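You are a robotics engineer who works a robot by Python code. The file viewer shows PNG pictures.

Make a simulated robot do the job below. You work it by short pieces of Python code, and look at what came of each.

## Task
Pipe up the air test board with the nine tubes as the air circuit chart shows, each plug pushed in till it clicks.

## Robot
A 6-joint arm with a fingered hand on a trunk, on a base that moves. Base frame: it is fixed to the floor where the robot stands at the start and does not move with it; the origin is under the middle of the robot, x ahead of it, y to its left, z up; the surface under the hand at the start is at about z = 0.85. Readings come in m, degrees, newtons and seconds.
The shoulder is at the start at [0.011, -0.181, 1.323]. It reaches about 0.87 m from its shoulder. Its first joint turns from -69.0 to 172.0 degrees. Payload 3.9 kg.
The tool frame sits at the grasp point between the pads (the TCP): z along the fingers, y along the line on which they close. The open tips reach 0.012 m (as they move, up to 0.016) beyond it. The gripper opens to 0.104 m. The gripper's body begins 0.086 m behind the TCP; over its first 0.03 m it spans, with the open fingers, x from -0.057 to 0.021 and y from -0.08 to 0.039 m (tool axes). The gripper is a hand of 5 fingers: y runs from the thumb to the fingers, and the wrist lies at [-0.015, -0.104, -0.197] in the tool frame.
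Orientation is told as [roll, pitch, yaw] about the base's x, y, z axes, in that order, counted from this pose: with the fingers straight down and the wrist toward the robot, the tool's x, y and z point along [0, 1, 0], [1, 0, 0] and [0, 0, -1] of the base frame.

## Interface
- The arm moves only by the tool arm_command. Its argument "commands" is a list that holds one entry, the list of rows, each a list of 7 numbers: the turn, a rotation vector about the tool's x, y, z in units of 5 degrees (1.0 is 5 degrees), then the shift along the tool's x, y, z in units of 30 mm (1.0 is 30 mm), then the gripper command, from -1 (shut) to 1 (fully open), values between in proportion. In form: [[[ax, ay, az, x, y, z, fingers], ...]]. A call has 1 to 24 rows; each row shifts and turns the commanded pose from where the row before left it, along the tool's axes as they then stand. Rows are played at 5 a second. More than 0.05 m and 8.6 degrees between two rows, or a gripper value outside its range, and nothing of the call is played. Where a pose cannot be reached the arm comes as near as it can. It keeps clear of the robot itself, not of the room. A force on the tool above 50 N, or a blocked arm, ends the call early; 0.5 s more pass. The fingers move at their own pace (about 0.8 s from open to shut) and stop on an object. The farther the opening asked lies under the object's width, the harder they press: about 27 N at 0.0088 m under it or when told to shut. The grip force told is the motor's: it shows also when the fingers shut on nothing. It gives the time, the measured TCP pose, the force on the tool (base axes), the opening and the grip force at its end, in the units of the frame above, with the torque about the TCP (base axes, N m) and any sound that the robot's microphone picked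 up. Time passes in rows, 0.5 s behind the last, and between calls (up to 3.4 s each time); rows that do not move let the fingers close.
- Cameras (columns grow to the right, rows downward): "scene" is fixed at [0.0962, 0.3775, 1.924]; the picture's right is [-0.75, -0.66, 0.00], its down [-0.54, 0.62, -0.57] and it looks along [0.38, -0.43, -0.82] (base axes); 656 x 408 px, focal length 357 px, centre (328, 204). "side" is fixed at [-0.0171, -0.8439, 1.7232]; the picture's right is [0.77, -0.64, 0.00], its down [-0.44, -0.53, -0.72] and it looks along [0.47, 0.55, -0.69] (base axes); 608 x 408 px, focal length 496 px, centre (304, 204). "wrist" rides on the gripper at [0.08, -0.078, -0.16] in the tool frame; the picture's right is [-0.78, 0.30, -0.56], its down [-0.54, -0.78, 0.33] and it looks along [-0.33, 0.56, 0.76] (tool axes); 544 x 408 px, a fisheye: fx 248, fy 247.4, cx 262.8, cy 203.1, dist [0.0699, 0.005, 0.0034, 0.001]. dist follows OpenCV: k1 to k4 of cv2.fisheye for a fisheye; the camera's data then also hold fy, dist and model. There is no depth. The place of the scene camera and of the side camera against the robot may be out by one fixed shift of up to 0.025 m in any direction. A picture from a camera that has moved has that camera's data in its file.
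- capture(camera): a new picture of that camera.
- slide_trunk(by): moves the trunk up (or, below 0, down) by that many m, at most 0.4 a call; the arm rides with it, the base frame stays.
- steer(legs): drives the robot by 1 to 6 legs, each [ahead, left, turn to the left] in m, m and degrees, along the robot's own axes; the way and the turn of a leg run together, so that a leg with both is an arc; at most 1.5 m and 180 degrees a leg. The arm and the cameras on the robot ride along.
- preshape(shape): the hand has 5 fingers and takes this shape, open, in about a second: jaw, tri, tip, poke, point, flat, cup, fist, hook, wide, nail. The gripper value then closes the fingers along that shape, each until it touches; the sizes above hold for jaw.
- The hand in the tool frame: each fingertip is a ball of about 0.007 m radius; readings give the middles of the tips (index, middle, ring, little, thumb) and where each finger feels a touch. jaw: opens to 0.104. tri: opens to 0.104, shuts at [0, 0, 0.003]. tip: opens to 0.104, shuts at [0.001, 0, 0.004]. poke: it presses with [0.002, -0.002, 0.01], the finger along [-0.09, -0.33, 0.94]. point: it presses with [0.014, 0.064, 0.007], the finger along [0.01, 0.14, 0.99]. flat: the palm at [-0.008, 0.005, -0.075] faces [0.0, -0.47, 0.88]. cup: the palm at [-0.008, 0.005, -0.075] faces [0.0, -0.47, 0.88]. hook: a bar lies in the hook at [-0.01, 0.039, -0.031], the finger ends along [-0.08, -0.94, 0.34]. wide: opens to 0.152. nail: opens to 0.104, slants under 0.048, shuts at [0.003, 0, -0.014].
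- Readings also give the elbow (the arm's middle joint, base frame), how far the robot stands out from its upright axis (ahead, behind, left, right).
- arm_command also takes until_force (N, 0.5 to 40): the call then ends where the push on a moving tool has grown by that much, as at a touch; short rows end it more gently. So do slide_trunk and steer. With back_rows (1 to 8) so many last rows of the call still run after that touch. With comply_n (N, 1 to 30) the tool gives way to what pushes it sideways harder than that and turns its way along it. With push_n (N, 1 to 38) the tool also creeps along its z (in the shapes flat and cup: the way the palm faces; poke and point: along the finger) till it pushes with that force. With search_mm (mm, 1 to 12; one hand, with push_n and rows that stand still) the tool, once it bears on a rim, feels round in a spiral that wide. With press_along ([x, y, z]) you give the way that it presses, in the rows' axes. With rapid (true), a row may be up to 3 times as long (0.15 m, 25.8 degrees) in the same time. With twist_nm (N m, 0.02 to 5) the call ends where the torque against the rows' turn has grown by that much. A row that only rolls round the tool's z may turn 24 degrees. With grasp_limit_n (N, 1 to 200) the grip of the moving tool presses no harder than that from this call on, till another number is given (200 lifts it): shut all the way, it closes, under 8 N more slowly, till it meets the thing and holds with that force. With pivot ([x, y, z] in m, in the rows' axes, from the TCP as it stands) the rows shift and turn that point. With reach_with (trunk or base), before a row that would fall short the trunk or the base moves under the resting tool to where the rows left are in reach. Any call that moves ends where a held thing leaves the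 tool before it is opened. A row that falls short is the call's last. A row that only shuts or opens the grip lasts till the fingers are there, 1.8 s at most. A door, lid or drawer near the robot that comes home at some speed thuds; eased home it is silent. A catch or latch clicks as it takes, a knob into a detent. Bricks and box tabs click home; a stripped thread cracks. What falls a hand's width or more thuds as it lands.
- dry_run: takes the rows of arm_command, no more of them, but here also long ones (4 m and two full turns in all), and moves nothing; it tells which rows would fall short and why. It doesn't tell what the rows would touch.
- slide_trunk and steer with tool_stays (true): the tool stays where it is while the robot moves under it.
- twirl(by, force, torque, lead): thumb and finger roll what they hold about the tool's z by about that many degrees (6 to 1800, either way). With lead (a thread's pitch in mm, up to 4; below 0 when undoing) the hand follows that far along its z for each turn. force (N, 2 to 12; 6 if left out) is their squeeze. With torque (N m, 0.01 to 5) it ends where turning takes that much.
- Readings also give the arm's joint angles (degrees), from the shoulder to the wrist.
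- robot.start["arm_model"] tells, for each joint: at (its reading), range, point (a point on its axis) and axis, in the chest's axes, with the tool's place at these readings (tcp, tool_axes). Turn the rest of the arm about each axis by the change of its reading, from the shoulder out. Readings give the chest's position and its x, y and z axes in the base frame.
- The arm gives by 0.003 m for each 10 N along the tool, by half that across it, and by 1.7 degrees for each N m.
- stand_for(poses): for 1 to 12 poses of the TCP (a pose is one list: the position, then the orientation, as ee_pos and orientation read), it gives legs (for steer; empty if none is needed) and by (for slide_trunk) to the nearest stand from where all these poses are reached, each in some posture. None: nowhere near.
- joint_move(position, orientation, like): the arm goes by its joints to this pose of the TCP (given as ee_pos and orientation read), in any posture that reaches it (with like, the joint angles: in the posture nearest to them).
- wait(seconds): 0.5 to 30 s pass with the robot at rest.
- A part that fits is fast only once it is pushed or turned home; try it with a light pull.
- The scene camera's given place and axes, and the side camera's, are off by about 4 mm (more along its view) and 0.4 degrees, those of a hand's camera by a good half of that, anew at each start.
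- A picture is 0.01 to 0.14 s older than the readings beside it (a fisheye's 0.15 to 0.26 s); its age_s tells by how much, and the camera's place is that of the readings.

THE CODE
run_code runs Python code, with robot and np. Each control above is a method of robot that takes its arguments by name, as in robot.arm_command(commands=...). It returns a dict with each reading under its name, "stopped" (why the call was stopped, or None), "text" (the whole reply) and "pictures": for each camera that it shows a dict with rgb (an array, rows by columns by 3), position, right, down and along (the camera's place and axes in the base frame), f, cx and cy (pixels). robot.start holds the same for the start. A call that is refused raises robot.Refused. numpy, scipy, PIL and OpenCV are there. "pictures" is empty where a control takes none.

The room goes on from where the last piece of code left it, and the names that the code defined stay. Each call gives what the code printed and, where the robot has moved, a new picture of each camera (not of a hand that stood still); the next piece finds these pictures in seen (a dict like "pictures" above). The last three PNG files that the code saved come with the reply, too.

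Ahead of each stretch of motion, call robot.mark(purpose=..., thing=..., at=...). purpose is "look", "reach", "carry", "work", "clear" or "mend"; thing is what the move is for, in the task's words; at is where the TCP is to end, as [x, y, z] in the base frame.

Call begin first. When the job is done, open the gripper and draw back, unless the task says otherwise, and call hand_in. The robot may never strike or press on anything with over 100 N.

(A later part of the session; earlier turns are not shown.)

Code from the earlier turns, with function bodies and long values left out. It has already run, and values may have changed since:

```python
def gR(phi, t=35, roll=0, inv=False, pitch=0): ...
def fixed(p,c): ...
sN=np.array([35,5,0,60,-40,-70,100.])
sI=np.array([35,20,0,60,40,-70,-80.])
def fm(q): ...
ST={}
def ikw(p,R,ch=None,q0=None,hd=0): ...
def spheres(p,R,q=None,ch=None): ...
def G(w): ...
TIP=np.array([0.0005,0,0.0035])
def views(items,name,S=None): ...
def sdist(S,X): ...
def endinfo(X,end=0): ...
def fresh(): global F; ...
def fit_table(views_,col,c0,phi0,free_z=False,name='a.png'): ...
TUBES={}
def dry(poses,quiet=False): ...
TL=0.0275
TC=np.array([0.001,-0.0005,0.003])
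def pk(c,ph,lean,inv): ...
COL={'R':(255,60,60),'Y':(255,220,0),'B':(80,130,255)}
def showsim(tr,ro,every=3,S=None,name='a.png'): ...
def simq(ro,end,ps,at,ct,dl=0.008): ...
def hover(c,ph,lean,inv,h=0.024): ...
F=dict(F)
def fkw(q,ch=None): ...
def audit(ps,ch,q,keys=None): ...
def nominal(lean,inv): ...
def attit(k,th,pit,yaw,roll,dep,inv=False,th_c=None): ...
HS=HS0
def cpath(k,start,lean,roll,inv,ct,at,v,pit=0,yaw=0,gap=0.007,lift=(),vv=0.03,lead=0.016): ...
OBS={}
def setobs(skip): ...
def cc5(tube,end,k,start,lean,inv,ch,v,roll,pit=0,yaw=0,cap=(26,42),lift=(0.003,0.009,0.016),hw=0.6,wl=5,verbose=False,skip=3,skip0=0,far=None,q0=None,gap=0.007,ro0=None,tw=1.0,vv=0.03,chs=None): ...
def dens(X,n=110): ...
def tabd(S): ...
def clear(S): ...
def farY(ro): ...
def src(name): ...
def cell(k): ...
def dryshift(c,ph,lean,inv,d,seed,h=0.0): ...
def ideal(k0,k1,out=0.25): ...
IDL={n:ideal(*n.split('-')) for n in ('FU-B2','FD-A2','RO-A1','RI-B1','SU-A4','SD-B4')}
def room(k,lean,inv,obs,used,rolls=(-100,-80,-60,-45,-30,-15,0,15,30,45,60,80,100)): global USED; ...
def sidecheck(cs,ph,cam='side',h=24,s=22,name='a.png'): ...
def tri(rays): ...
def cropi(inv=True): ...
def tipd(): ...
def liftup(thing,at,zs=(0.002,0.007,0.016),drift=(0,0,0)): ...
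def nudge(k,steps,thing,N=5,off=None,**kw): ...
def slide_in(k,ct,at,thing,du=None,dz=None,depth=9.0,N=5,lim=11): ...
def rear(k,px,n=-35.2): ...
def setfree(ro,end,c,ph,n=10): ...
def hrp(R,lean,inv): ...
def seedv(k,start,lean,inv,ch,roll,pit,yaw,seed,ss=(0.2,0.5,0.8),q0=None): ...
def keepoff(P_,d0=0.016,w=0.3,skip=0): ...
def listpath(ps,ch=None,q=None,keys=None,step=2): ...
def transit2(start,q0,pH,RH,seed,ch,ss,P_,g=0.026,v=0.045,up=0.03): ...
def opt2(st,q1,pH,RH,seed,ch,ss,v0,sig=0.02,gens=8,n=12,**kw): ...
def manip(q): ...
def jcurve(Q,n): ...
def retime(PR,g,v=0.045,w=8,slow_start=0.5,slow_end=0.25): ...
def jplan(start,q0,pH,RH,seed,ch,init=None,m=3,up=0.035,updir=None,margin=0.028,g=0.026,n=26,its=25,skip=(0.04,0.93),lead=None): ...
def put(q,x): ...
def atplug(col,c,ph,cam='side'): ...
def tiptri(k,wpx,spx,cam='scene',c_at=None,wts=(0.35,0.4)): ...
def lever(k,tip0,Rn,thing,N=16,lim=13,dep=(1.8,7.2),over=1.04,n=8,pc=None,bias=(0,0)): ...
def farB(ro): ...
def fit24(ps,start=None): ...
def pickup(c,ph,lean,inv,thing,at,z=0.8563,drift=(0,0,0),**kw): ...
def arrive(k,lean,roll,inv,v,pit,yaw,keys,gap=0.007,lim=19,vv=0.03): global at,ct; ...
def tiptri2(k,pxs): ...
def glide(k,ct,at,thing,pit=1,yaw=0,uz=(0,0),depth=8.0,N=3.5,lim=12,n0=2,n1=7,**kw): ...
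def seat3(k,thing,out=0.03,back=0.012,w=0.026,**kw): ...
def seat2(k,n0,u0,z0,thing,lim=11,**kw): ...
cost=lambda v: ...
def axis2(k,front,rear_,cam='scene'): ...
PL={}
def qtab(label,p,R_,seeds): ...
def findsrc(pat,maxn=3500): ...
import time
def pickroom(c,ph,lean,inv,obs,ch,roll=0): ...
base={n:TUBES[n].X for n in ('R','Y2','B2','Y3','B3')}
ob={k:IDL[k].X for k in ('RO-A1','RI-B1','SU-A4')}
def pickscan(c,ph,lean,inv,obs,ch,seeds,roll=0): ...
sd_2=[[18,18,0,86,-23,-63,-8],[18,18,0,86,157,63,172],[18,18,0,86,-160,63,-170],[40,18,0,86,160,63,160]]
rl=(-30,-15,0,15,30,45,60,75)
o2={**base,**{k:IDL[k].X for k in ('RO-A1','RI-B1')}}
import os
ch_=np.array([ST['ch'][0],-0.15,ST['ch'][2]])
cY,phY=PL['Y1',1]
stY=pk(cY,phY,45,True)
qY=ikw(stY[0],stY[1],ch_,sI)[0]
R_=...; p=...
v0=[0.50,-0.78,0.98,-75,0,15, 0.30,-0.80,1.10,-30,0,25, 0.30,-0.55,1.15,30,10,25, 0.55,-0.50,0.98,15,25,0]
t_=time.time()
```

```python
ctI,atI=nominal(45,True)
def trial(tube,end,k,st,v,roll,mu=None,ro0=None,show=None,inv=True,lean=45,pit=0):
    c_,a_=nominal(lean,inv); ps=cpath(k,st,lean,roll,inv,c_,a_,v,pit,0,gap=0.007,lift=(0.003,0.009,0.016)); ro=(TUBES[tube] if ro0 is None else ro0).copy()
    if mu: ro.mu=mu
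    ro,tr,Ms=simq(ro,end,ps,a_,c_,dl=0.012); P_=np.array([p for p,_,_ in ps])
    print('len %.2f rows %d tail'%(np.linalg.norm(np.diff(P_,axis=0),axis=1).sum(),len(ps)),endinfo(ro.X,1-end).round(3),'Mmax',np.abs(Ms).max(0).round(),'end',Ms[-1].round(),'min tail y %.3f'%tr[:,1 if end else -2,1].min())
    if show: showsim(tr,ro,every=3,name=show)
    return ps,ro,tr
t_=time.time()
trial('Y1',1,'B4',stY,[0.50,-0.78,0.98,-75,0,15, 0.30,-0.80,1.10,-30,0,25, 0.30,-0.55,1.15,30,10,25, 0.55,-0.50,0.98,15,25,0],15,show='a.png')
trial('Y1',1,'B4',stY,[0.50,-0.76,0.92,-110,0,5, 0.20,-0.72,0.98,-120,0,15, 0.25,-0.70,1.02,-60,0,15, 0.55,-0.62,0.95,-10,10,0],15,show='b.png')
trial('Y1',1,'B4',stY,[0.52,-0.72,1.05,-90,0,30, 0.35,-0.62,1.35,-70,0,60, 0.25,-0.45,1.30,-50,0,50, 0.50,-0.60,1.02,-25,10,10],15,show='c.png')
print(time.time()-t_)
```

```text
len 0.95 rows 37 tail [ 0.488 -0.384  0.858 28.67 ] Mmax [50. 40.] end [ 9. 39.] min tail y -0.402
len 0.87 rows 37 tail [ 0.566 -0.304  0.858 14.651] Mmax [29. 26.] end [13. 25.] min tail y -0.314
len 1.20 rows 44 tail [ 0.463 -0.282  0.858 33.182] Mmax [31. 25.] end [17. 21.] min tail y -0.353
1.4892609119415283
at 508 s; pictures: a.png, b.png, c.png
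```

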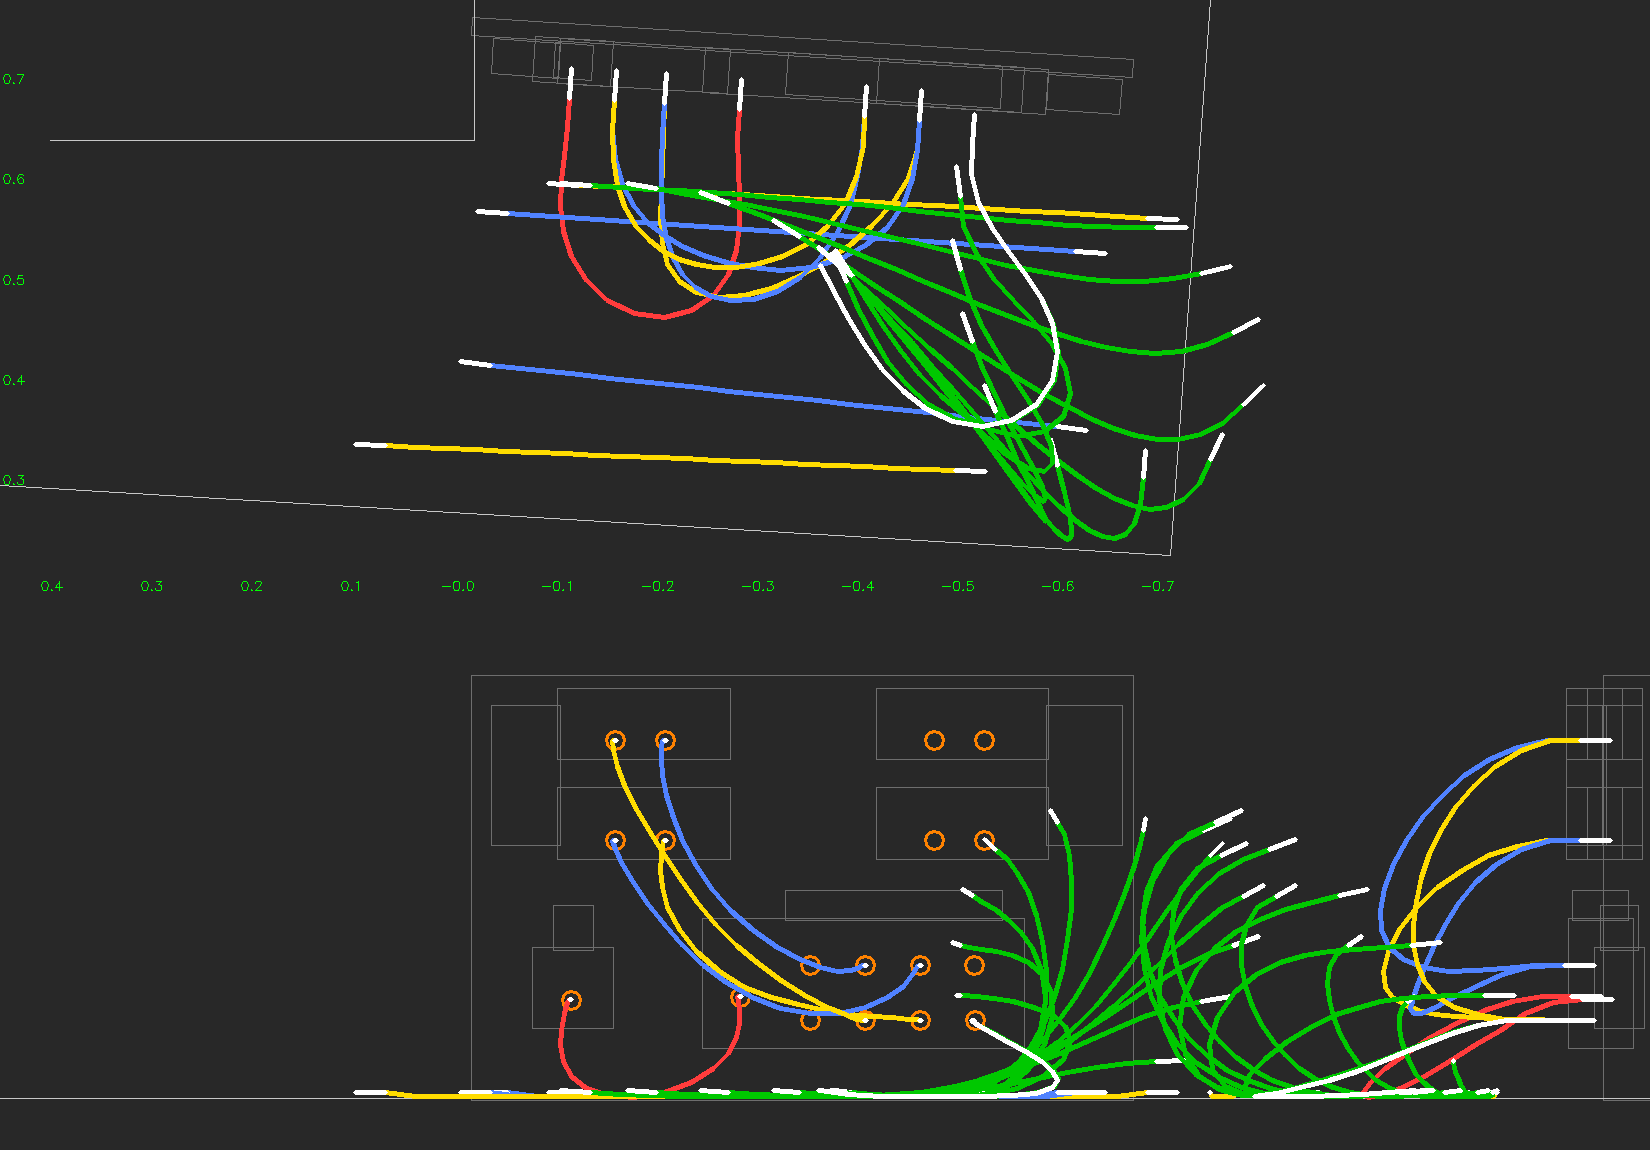

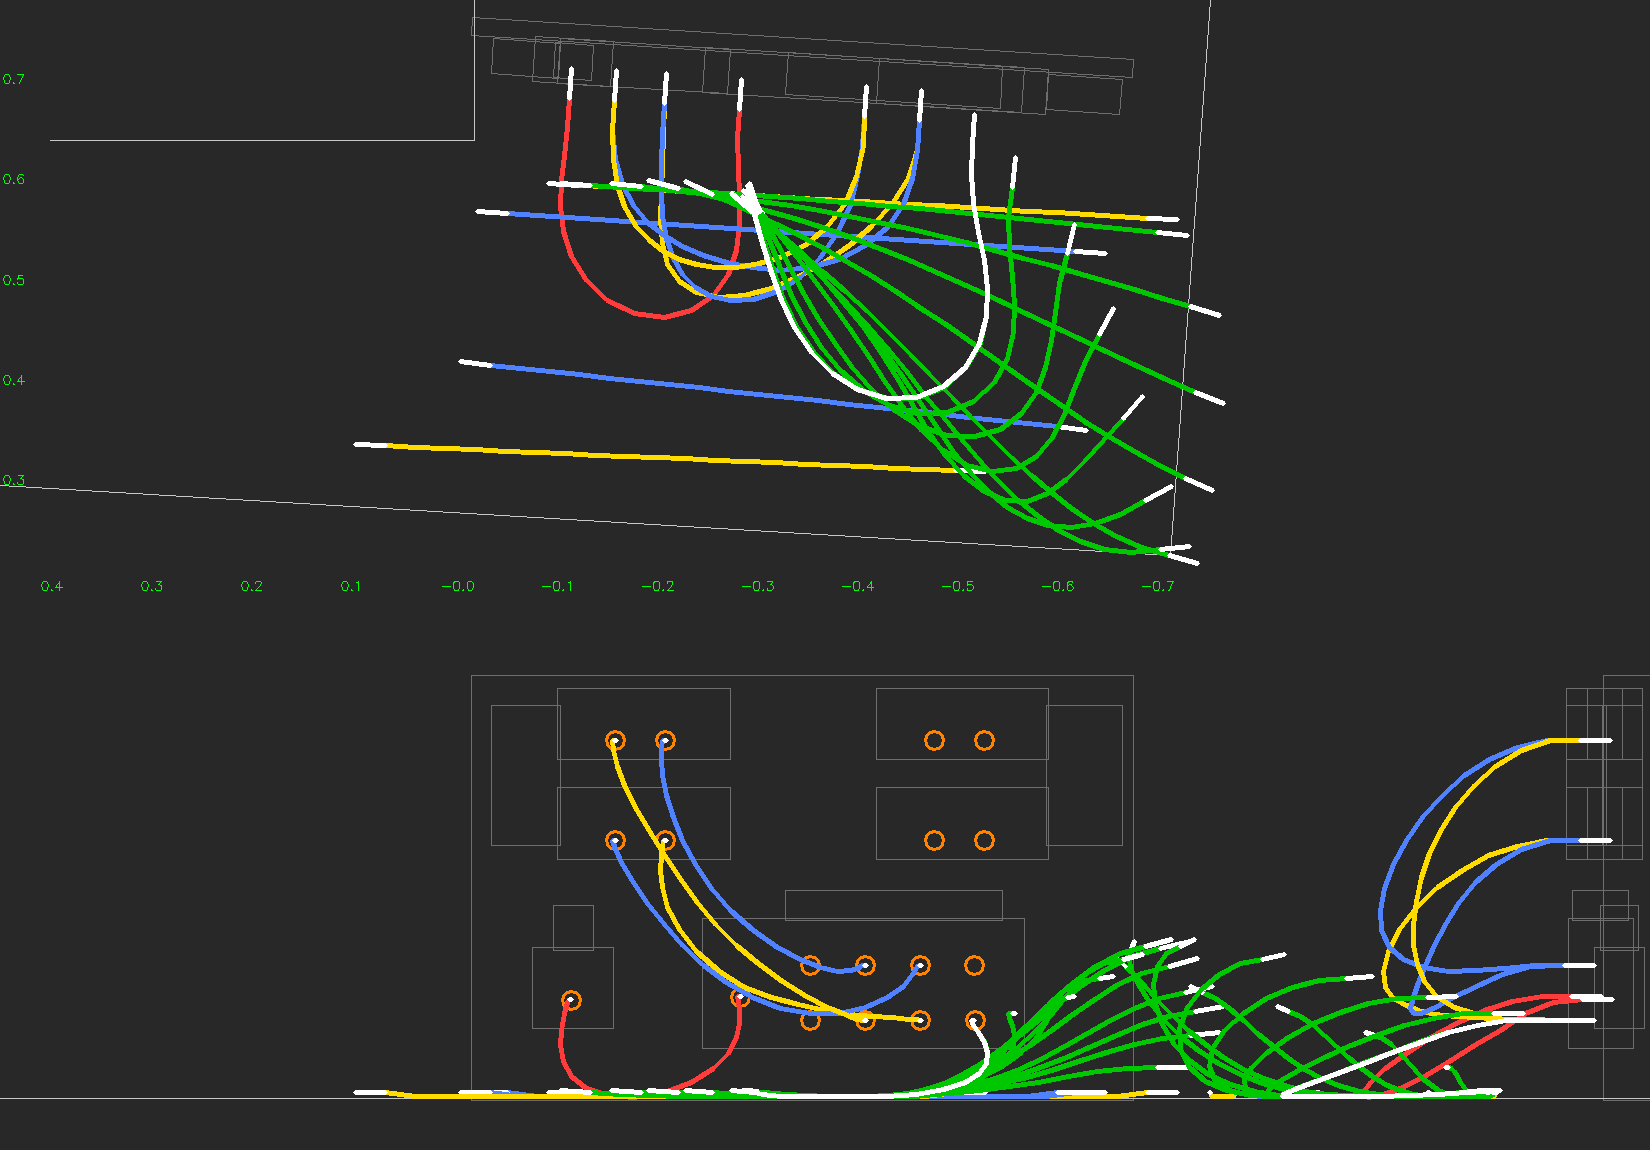

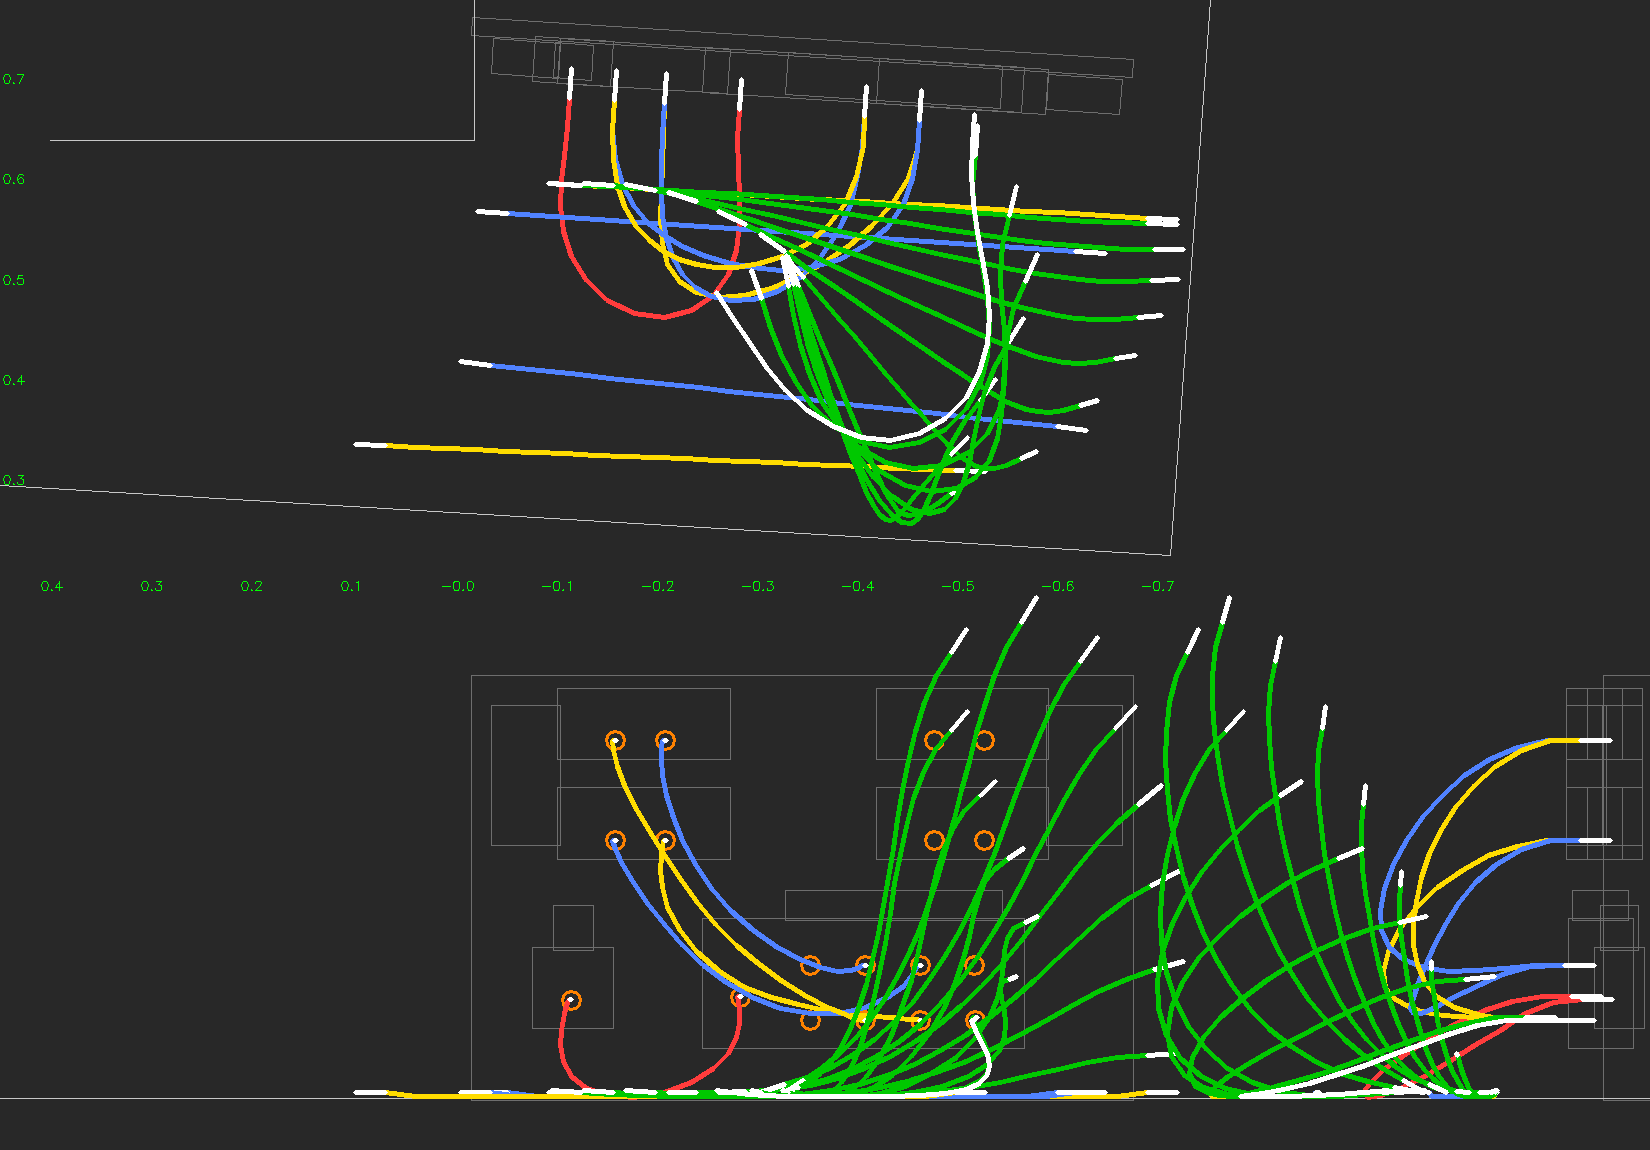

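```python
ch_=np.array([ST['ch'][0],-0.10,ST['ch'][2]]); qY=ikw(stY[0],stY[1],ch_,sI)[0]; setobs('Y1')
vA=[0.54,-0.70,1.05,-85,0,35, 0.47,-0.68,1.42,-65,0,65, 0.42,-0.48,1.50,-45,0,72, 0.44,0.0,1.52,-40,0,72, 0.46,-0.14,1.25,-45,-10,50, 0.60,-0.36,1.06,-20,-20,-5]
ps_,ro_,tr_=trial('Y1',1,'B1',stY,vA,-20,show='a.png')
_,_,Ms_=simq(TUBES['Y1'],1,ps_,atI,ctI,dl=0.012)
q=qY.copy()
for i,(p,R_,g) in enumerate(ps_):
    q,e=ikw(p,R_,ch_,q)
    if i%2==0 or i==len(ps_)-1: S=spheres(p,R_,q,ch_); print(i,p.round(2),fm(q),'e%.3f m%.2f'%(e,manip(q)),Ms_[i].round(),tr_[i][1].round(3),{k:int(d*1000) for k in ('R','Y2','B2','Y3','B3') for d in [sdist(S,TUBES[k].X)] if d<0.03})
```

```text
len 1.87 rows 67 tail [ 0.361 -0.024  0.858 73.007] Mmax [35. 16.] end [ 4. 10.] min tail y -0.548
0 [ 0.56 -0.69  0.86] [29, 29, 64, -11, -49, -13] e0.000 m0.33 [ 8. -1.] [ 0.595 -0.126  0.858] {}
2 [ 0.56 -0.69  0.88] [29, 29, 66, -10, -51, -14] e0.000 m0.34 [13. -1.] [ 0.595 -0.126  0.858] {}
4 [ 0.56 -0.69  0.93] [26, 30, 74, -17, -53, -16] e0.000 m0.36 [16. -3.] [ 0.595 -0.136  0.858] {}
6 [ 0.55 -0.7   0.98] [23, 32, 82, -21, -54, -19] e0.000 m0.36 [17. -4.] [ 0.595 -0.157  0.858] {}
8 [ 0.54 -0.7   1.04] [21, 36, 89, -24, -55, -22] e0.000 m0.37 [17. -5.] [ 0.592 -0.184  0.858] {}
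10 [ 0.53 -0.69  1.1 ] [19, 41, 96, -24, -55, -25] e0.000 m0.34 [17. -6.] [ 0.588 -0.216  0.858] {}
12 [ 0.52 -0.69  1.16] [18, 47, 102, -21, -55, -27] e0.000 m0.25 [18. -6.] [ 0.58  -0.255  0.858] {}
14 [ 0.51 -0.69  1.22] [15, 57, 106, -17, -55, -25] e0.000 m0.15 [18. -6.] [ 0.57  -0.299  0.859] {}
16 [ 0.5  -0.69  1.28] [6, 78, 110, -14, -55, -8] e0.003 m0.01 [18. -6.] [ 0.559 -0.34   0.864] {}
18 [ 0.49 -0.68  1.33] [6, 88, 112, -12, -51, -4] e0.037 m0.08 [18. -6.] [ 0.545 -0.386  0.871] {}
20 [ 0.47 -0.66  1.39] [15, 87, 116, -5, -47, -16] e0.053 m0.07 [18. -5.] [ 0.527 -0.435  0.878] {}
22 [ 0.46 -0.62  1.43] [28, 80, 123, 9, -48, -39] e0.075 m0.03 [18. -5.] [ 0.501 -0.488  0.885] {}
24 [ 0.44 -0.57  1.46] [31, 83, 129, 14, -49, -39] e0.063 m0.05 [21. -1.] [ 0.444 -0.548  0.894] {}
26 [ 0.43 -0.52  1.48] [42, 69, 134, 15, -62, -51] e0.003 m0.00 [21.  1.] [ 0.421 -0.516  0.91 ] {}
28 [ 0.43 -0.46  1.49] [26, 101, 137, 5, -54, -11] e0.000 m0.14 [20.  1.] [ 0.414 -0.462  0.921] {}
30 [ 0.43 -0.4   1.5 ] [21, 123, 139, 1, -55, 15] e0.000 m0.20 [19.  2.] [ 0.411 -0.406  0.929] {}
32 [ 0.43 -0.34  1.5 ] [19, 146, 140, 0, -56, 38] e0.000 m0.24 [19.  2.] [ 0.41  -0.348  0.935] {}
34 [ 0.43 -0.28  1.51] [18, 147, 141, 2, -56, 63] e0.145 m0.25 [19.  2.] [ 0.41  -0.29   0.939] {}
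36 [ 0.43 -0.23  1.51] [18, 147, 141, 5, -55, 93] e0.320 m0.25 [19.  2.] [ 0.412 -0.231  0.941] {}
38 [ 0.43 -0.17  1.51] [20, 147, 139, 5, -50, 120] e0.465 m0.26 [19.  2.] [ 0.414 -0.172  0.94 ] {}
40 [ 0.44 -0.11  1.5 ] [22, 147, 137, 2, -46, 140] e0.562 m0.27 [20.  1.] [ 0.416 -0.113  0.93 ] {}
42 [ 0.44 -0.06  1.47] [23, 147, 136, -4, -43, 156] e0.619 m0.27 [22.  1.] [ 0.418 -0.06   0.898] {}
44 [ 0.45 -0.06  1.41] [24, 147, 137, -11, -39, 161] e0.611 m0.24 [ 7. -4.] [ 0.409 -0.038  0.88 ] {}
46 [ 0.45 -0.09  1.36] [23, 147, 139, -14, -37, 160] e0.582 m0.21 [ 4. -5.] [ 0.405 -0.034  0.871] {}
48 [ 0.46 -0.12  1.31] [17, 147, 140, -10, -36, 155] e0.552 m0.20 [ 2. -2.] [ 0.398 -0.037  0.864] {}
50 [ 0.48 -0.15  1.26] [5, 147, 140, -1, -37, 146] e0.516 m0.22 [6. 7.] [ 0.391 -0.052  0.858] {}
52 [ 0.49 -0.19  1.22] [-8, 147, 140, 7, -41, 133] e0.457 m0.25 [21. 16.] [ 0.393 -0.053  0.858] {}
54 [ 0.51 -0.22  1.18] [-19, 147, 138, 9, -46, 110] e0.335 m0.27 [29. 15.] [ 0.39  -0.047  0.858] {'B3': 22}
56 [ 0.54 -0.26  1.14] [-25, 147, 130, 3, -37, 87] e0.184 m0.30 [33. 12.] [ 0.386 -0.041  0.858] {'Y3': 18, 'B3': -10}
58 [ 0.56 -0.3   1.1 ] [-30, 147, 119, -3, -21, 77] e0.097 m0.22 [35.  7.] [ 0.378 -0.034  0.858] {'Y3': 23, 'B3': 4}
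60 [ 0.59 -0.34  1.06] [-37, 147, 105, -17, -6, 82] e0.077 m0.02 [35.  2.] [ 0.372 -0.03   0.858] {}
62 [ 0.61 -0.36  1.01] [-44, 147, 103, 21, 0, 36] e0.082 m0.04 [31.  2.] [ 0.367 -0.027  0.858] {}
64 [ 0.63 -0.36  0.96] [-54, 147, 104, 129, 24, -63] e0.174 m0.20 [17.  7.] [ 0.365 -0.025  0.858] {'R': 21, 'B3': 19}
66 [ 0.65 -0.36  0.93] [-59, 147, 99, 124, 26, -61] e0.182 m0.19 [ 4. 10.] [ 0.363 -0.025  0.858] {'R': 13, 'B3': 11}
at 508 s; pictures: a.png
```

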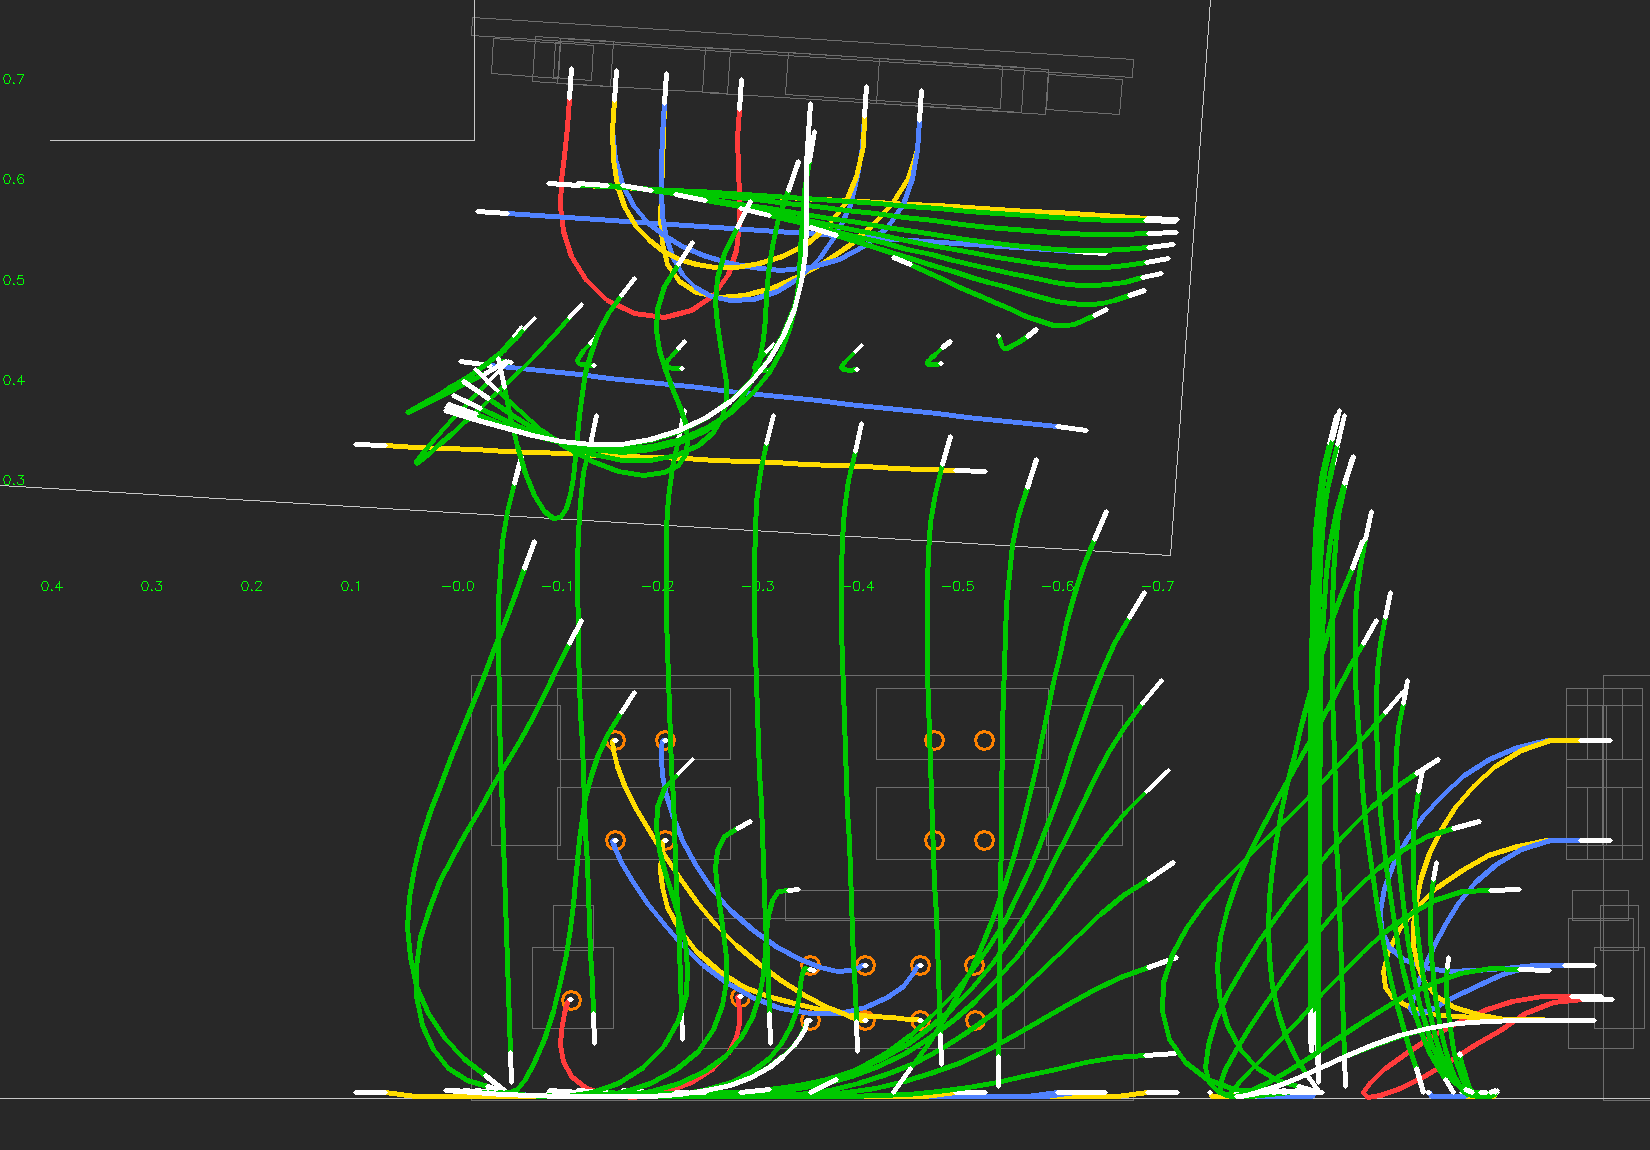

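```python
def fol(path,ch,q):
    for p,R in path:
        q,e=ikw(p,R,ch,q)
    return q,e
for y in (-0.02,-0.10):
    c2=np.array([ST['ch'][0],y,1.233]); q0_=ikw(stY[0],stY[1],c2,sI)[0]; print('chest',y,fm(q0_))
    for hd,pit in ((-90,50),(-60,50),(-30,50),(-90,35),(-60,35)):
        o=[]
        for ro_ in (0,-30,-60,-90,-120):
            Rt=gR(hd,45,ro_,True,pitch=pit); pt=np.array([0.48,-0.68,1.42]); q=q0_.copy(); mm=9; em=0
            for s in np.linspace(0,1,25)[1:]:
                f=min(1,s*1.5); q,e=ikw(stY[0]+(pt-stY[0])*s,gR(-92+(hd+92)*f,45,ro_*f,True,pitch=pit*f),c2,q); mm=min(mm,manip(q)); em=max(em,e)
            o.append('%s m%.2f'%(fm(q),mm) if em<0.003 else 'x')
        print(hd,pit,' | '.join(o))
for y in (0.0,-0.1):
    c2=np.array([ST['ch'][0],y,1.233])
    for k,ro_ in (('B1',-20),('A1',-35),('RI',-75),('RO',-70)):
        p,R_=attit(k,45,0,0,ro_,5,True); q,e=ikw(p,R_,c2,np.array([50,30,0,60,30,-75,-110.])); print(y,k,fm(q),round(e,3),round(manip(q),2))
```

```text
chest -0.02 [39, 33, 44, -5, -36, -20]
-90 50 [64, 43, 88, -16, -68, -68] m0.25 | [79, 29, 62, -49, -72, -76] m0.24 | [99, 26, 14, -83, -77, -61] m0.09 | x | x
-60 50 x | [66, 46, 90, -2, -76, -91] m0.20 | [74, 32, 70, -41, -73, -99] m0.24 | [81, 28, 43, -75, -72, -90] m0.21 | x
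-30 50 x | x | [59, 53, 95, 9, -75, -106] m0.09 | [63, 38, 81, -32, -68, -115] m0.24 | [64, 35, 60, -71, -60, -102] m0.23
-90 35 [76, 38, 81, -14, -79, -69] m0.25 | [91, 27, 51, -45, -81, -77] m0.24 | x | x | x
-60 35 x | [82, 39, 79, -4, -90, -98] m0.23 | [86, 29, 60, -39, -84, -107] m0.24 | [88, 26, 37, -68, -79, -103] m0.21 | x
chest -0.1 [29, 28, 63, -12, -48, -13]
-90 50 [64, 32, 97, -25, -76, -72] m0.33 | [76, 22, 72, -55, -80, -79] m0.34 | [87, 19, 38, -80, -86, -73] m0.22 | x | x
-60 50 x | [66, 35, 100, -13, -86, -93] m0.26 | [72, 23, 80, -48, -81, -102] m0.34 | [75, 22, 56, -77, -80, -97] m0.29 | x
-30 50 x | x | [61, 42, 105, -2, -87, -109] m0.18 | [62, 28, 91, -41, -75, -119] m0.34 | [61, 27, 72, -74, -68, -110] m0.31
-90 35 [75, 29, 91, -23, -88, -70] m0.33 | [86, 20, 63, -50, -90, -79] m0.34 | [100, 18, 23, -72, -93, -74] m0.14 | x | x
-60 35 x | [79, 30, 90, -13, -99, -97] m0.27 | [82, 21, 71, -45, -93, -109] m0.34 | [82, 20, 52, -71, -88, -109] m0.29 | [83, 22, 33, -94, -89, -107] m0.12
0.0 B1 [42, 22, 78, 42, -81, -110] 0.0 0.36
0.0 A1 [46, 16, 82, 23, -91, -113] 0.0 0.4
0.0 RI [56, 22, 71, -4, -87, -141] 0.0 0.35
0.0 RO [57, 18, 75, -4, -93, -137] 0.0 0.38
-0.1 B1 [39, 9, 85, 29, -84, -105] 0.0 0.45
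-0.1 A1 [45, 1, 86, 9, -93, -111] 0.0 0.46
-0.1 RI [54, 10, 80, -16, -94, -138] 0.0 0.42
-0.1 RO [55, 5, 81, -17, -97, -135] 0.0 0.43
at 508 s; pictures: none, as the robot has not moved
```

```python
ch_=np.array([ST['ch'][0],-0.10,ST['ch'][2]]); qY=ikw(stY[0],stY[1],ch_,sI)[0]; OBS.clear()
vA=[0.55,-0.70,1.02,-90,-10,25, 0.49,-0.73,1.46,-90,-30,55, 0.46,-0.58,1.44,-60,-55,55, 0.50,-0.40,1.22,-15,-60,35, 0.635,-0.355,1.04,-4,-30,0]
out_=cc6('Y1',1,'B1',stY,45,True,ch_,vA,-20,verbose=True,q0=qY,gap=0.009,vv=0.04)
ps_,ro_,tr_=out_
for i in range(0,len(ps_),3): print(i,ps_[i][0].round(2),endinfo(tr_[i],0).round(3))
```

```text
cost 20.96 len 1.31 pen 4.50 hook 0.36 (up 0.000 hard 0.36) hand 0.00
 pivot [8, 11, 13, 16, 18, 19, 20, 21, 22, 22, 23, 23, 23, 23, 22, 21, 20, 21, 19, 16, 14, 12, 10, 9, 9, 7, 7, 5, 4, 3, 3, 3, 1, -3, -11, -13, -14] 
 other [-1, -1, -1, -2, -3, -4, -5, -6, -7, -8, -9, -10, -10, -11, -12, -14, -15, -20, -22, -16, -16, -16, -18, -20, -23, -22, -23, -23, -23, -24, -25, -27, -24, -20, -14, -15, -10] far end [  0.487  -0.564   0.858 -39.713]
 hand-tube [58, 65, 78, 96, 115, 129, 142, 154, 164, 174, 180, 186, 188, 188, 181, 160, 139, 122, 112, 111, 115, 125, 132, 132, 103, 80, 67, 65, 66, 64, 53, 26, 15, 12] 
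 plug-tube [221, 223, 224, 232, 245, 264, 286, 312, 341, 371, 402, 434, 465, 494, 512, 498, 461, 424, 386, 349, 312, 276, 242, 209, 180, 158, 144, 119, 93, 66, 46, 44, 43, 44] 
 tip [132, 132, 132, 135, 139, 144, 142, 128, 125, 131, 137, 143, 149, 162, 182, 207, 236, 262, 261, 251, 240, 226, 209, 191, 173, 156, 142, 127, 111, 94, 79, 56, 34, 20, 19, 17, 6] 
 own tube [54, 54, 55, 55, 55, 55, 55, 55, 56, 55, 55, 55, 54, 53, 52, 52, 52, 51, 50, 48, 47, 47, 46, 46, 45, 44, 44, 44, 43, 43, 42, 39, 37, 39] [('Y2', 15, [-0.03, -0.04, 0.11]), ('B2', 15, [-0.01, -0.02, 0.07]), ('Y3', 16, [-0.03, -0.09, 0.12])]
rows 37 err 0.0000 margin 10 maxdq 10 board 0.029 table 0.012 plugs 0.020 j2 -13 j4 64 end [37, 9, 90, 29, -86, -104] {'R': (13, 36), 'B1': (17, 0), 'B3': (11, 36)}
0 [ 0.56 -0.69  0.86] [ 0.595 -0.126  0.858 86.684]
3 [ 0.56 -0.69  0.91] [ 0.595 -0.131  0.858 86.803]
6 [ 0.55 -0.7   1.02] [ 0.593 -0.177  0.858 84.812]
9 [ 0.53 -0.71  1.14] [ 0.585 -0.248  0.858 82.379]
12 [ 0.52 -0.72  1.26] [ 0.569 -0.344  0.864 80.323]
15 [ 0.5  -0.71  1.38] [ 0.544 -0.461  0.878 76.239]
18 [ 0.47 -0.64  1.45] [ 0.496 -0.581  0.888 21.846]
21 [ 0.47 -0.54  1.39] [  0.484  -0.563   0.875 -45.032]
24 [ 0.49 -0.46  1.3 ] [  0.486  -0.556   0.859 -57.446]
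27 [ 0.52 -0.4   1.2 ] [  0.487  -0.557   0.858 -60.018]
30 [ 0.58 -0.37  1.11] [  0.487  -0.559   0.858 -59.843]
33 [ 0.63 -0.36  1.01] [  0.487  -0.561   0.858 -59.579]
36 [ 0.64 -0.36  0.93] [  0.487  -0.563   0.858 -46.385]
at 508 s; pictures: a.png
```

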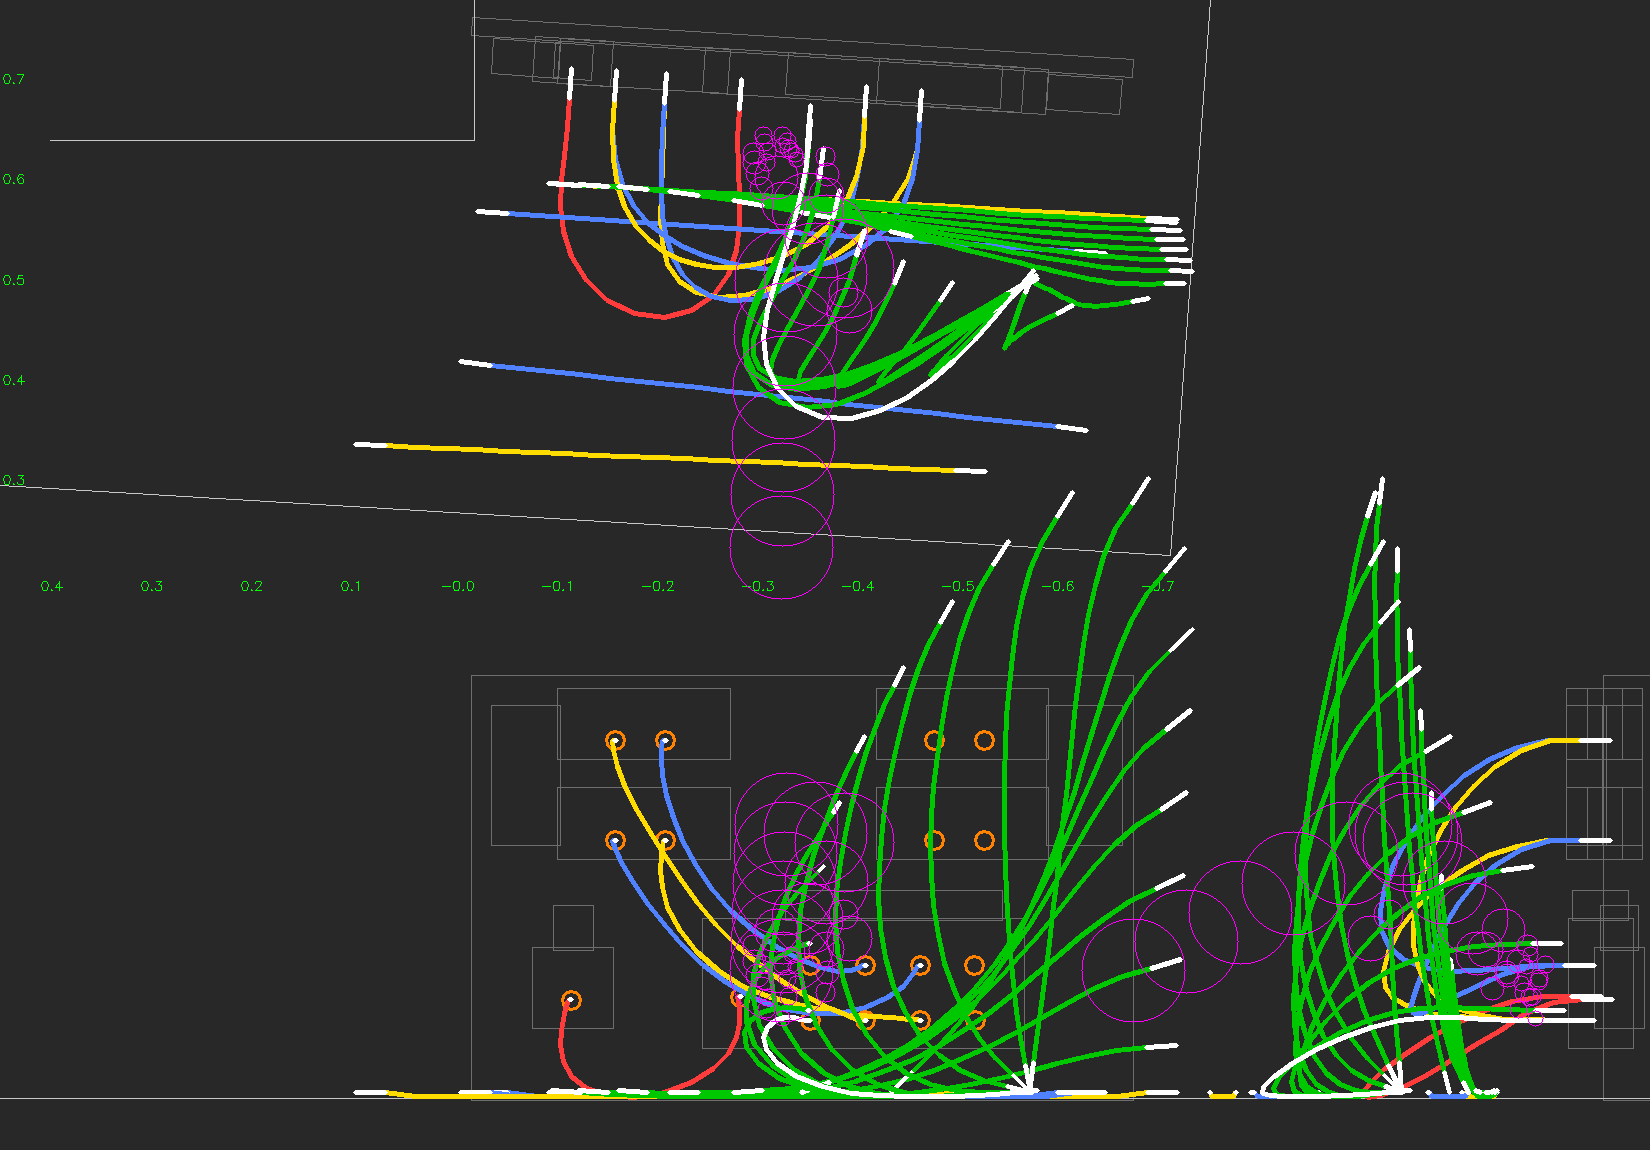

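```python
fresh()
cY,phY=fit_table([fixed(F['side'],'side')],'y',PL['Y1',1][0],PL['Y1',1][1],name='a.png')
chN=np.array([ST['ch'][0],-0.07,ST['ch'][2]]); dyb=chN[1]-ST['ch'][1]
pH,RH=hover(cY,phY,45,True); qH=ikw(pH,RH,chN,sI)[0]; print(fm(ST['q']),fm(qH),dyb,ST['ch'],ST['r']['chest position'])
for s in np.linspace(0,1,11):
    q=ST['q']+(qH-ST['q'])*s; p,R_=fkw(q); S=spheres(p,R_,q); p2,_=fkw(q,chN); S2=spheres(p2,R_,q,chN)
    print('%.1f'%s,p.round(3),np.round(clear(S),3),{k:int(d*1000) for k in ('R','Y2','B2','Y3','B3') for d in [sdist(S,TUBES[k].X)] if d<0.05},'| after',np.round(clear(S2),3),{k:int(d*1000) for k in ('R','Y2','B2','Y3','B3') for d in [sdist(S2,TUBES[k].X)] if d<0.05})
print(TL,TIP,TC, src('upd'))
```

```text
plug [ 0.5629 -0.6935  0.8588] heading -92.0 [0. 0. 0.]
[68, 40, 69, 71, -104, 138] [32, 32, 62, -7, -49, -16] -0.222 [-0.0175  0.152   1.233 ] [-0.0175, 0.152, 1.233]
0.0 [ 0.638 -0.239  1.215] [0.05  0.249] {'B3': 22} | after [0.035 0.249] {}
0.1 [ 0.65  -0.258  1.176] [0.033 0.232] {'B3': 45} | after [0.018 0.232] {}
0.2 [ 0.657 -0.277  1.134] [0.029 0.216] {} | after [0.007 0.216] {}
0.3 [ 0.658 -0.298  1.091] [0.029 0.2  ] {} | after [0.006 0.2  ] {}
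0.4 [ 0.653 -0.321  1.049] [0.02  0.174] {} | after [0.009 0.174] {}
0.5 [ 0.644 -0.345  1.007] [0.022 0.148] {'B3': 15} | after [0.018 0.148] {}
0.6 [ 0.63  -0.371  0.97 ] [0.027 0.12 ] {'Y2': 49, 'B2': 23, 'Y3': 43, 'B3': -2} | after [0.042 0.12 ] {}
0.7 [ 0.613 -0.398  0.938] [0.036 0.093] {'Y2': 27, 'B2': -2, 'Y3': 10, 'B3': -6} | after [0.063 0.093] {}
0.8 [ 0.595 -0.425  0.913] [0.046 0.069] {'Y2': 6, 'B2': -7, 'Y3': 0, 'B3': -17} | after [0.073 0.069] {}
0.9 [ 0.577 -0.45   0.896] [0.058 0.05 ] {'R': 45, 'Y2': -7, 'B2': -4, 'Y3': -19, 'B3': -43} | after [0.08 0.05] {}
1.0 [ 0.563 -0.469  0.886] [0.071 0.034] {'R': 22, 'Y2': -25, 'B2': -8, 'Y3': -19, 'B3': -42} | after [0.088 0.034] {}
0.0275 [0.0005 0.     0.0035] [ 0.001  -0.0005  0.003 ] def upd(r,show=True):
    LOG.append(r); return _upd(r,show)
at 508 s; pictures: a.png
```

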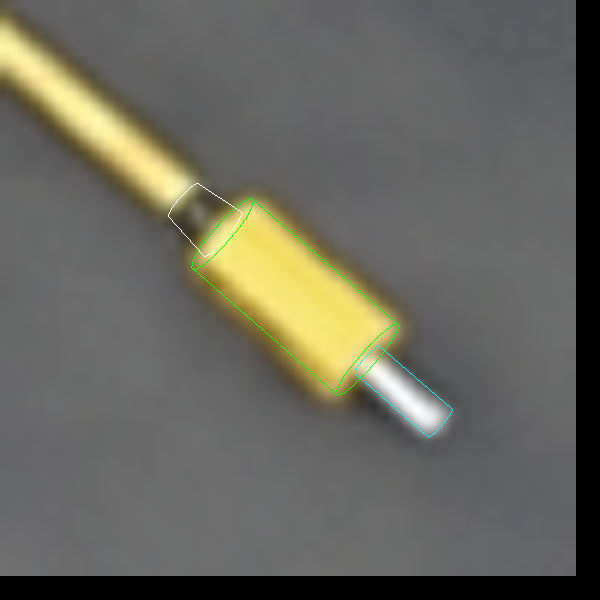

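```python
print(ST['r']['text'][-900:])
qM=ST['q']+(qH-ST['q'])*0.5; pM,RM=fkw(qM); pM=np.array([0.585,-0.375,1.065])
qM=ikw(pM,RM,None,qM)[0]
Qc=[ikw(ST['p'],ST['R'])[0]]
for s,p_ in ((0.12,(0.612,-0.275,1.195)),(0.33,(0.595,-0.33,1.12))):
    q=ST['q']+(qH-ST['q'])*s; Qc.append(ikw(np.array(p_),fkw(q)[1],None,q)[0])
Qc.append(qM); PR=[fkw(q) for q in jcurve(Qc,120)]; PR[0]=(ST['p'],ST['R']); psA=retime(PR,G(0.026),slow_end=0.5)
audit(psA,ST['ch'],ST['q']); listpath(psA); print(dry(psA))
for d in np.linspace(0,dyb,6):
    c2=ST['ch']+[0,d,0]; p,R_=fkw(qM,c2); S=spheres(p,R_,qM,c2); print(p.round(3),np.round(clear(S),3),min(sdist(S,TUBES[k].X) for k in ('R','Y2','B2','Y3','B3')).round(3))
```

```text
clock: 508.3
ee_pos: [0.6388, -0.2427, 1.2127]
orientation: [46.0, 88.3, -85.8]
wrist_force: [-0.1, 0.4, -0.4]
mean force: [-0.17, 0.22, 0.03]
moment: [0.03, -0.01, -0.01]
grip_width: 0.0282
finger_force: 0.1
shape: tip
fingertips: [[0.0002, 0.0199, 0.0042], [-0.0099, -0.004, -0.0472], [-0.0252, -0.0071, -0.0549], [-0.0362, -0.008, -0.0624], [-0.0003, -0.0216, 0.0029]]
joint angles: [67.5, 39.6, 0.0, 69.0, 71.0, -103.9, 138.0]
elbow: [0.2648, -0.2342, 1.1539]
trunk travel left (down, up): [-0.337, 0.12]
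robot x, y, heading: [-0.0004, 0.157, 0.1]
stands out: [0.651, 0.284, 0.284, 0.585]
chest position: [-0.0175, 0.152, 1.233]
chest axes: [[0.9991, 0.0013, -0.0413], [-0.0011, 1.0, 0.0038], [0.0413, -0.0037, 0.9991]]
stops so far: 1, the hardest at 84 N
rows 11 err 0.0000 margin 13 maxdq 7 board 0.055 table 0.193 plugs 0.056 j2 42 j4 71 end [43, 48, 80, 45, -83, 67] {}
0 [ 0.631 -0.255  1.204] [65, 42, 71, 70, -102, 133] {'B3': 38}
2 [ 0.618 -0.284  1.176] [58, 45, 76, 67, -98, 119] {}
4 [ 0.609 -0.309  1.145] [53, 47, 78, 62, -94, 106] {}
6 [ 0.6   -0.333  1.115] [49, 48, 80, 56, -90, 92] {}
8 [ 0.592 -0.356  1.086] [45, 49, 80, 50, -86, 78] {}
10 [ 0.585 -0.375  1.065] [43, 48, 80, 45, -83, 67] {}
every row is in reach
True
[ 0.585 -0.375  1.065] [0.079 0.193] 0.076
[ 0.585 -0.419  1.065] [0.076 0.192] 0.083
[ 0.585 -0.464  1.065] [0.073 0.191] 0.084
[ 0.585 -0.508  1.065] [0.07  0.191] 0.102
[ 0.585 -0.553  1.065] [0.067 0.19 ] 0.133
[ 0.585 -0.597  1.065] [0.072 0.189] 0.162
at 508 s; pictures: scene, wrist, side
```

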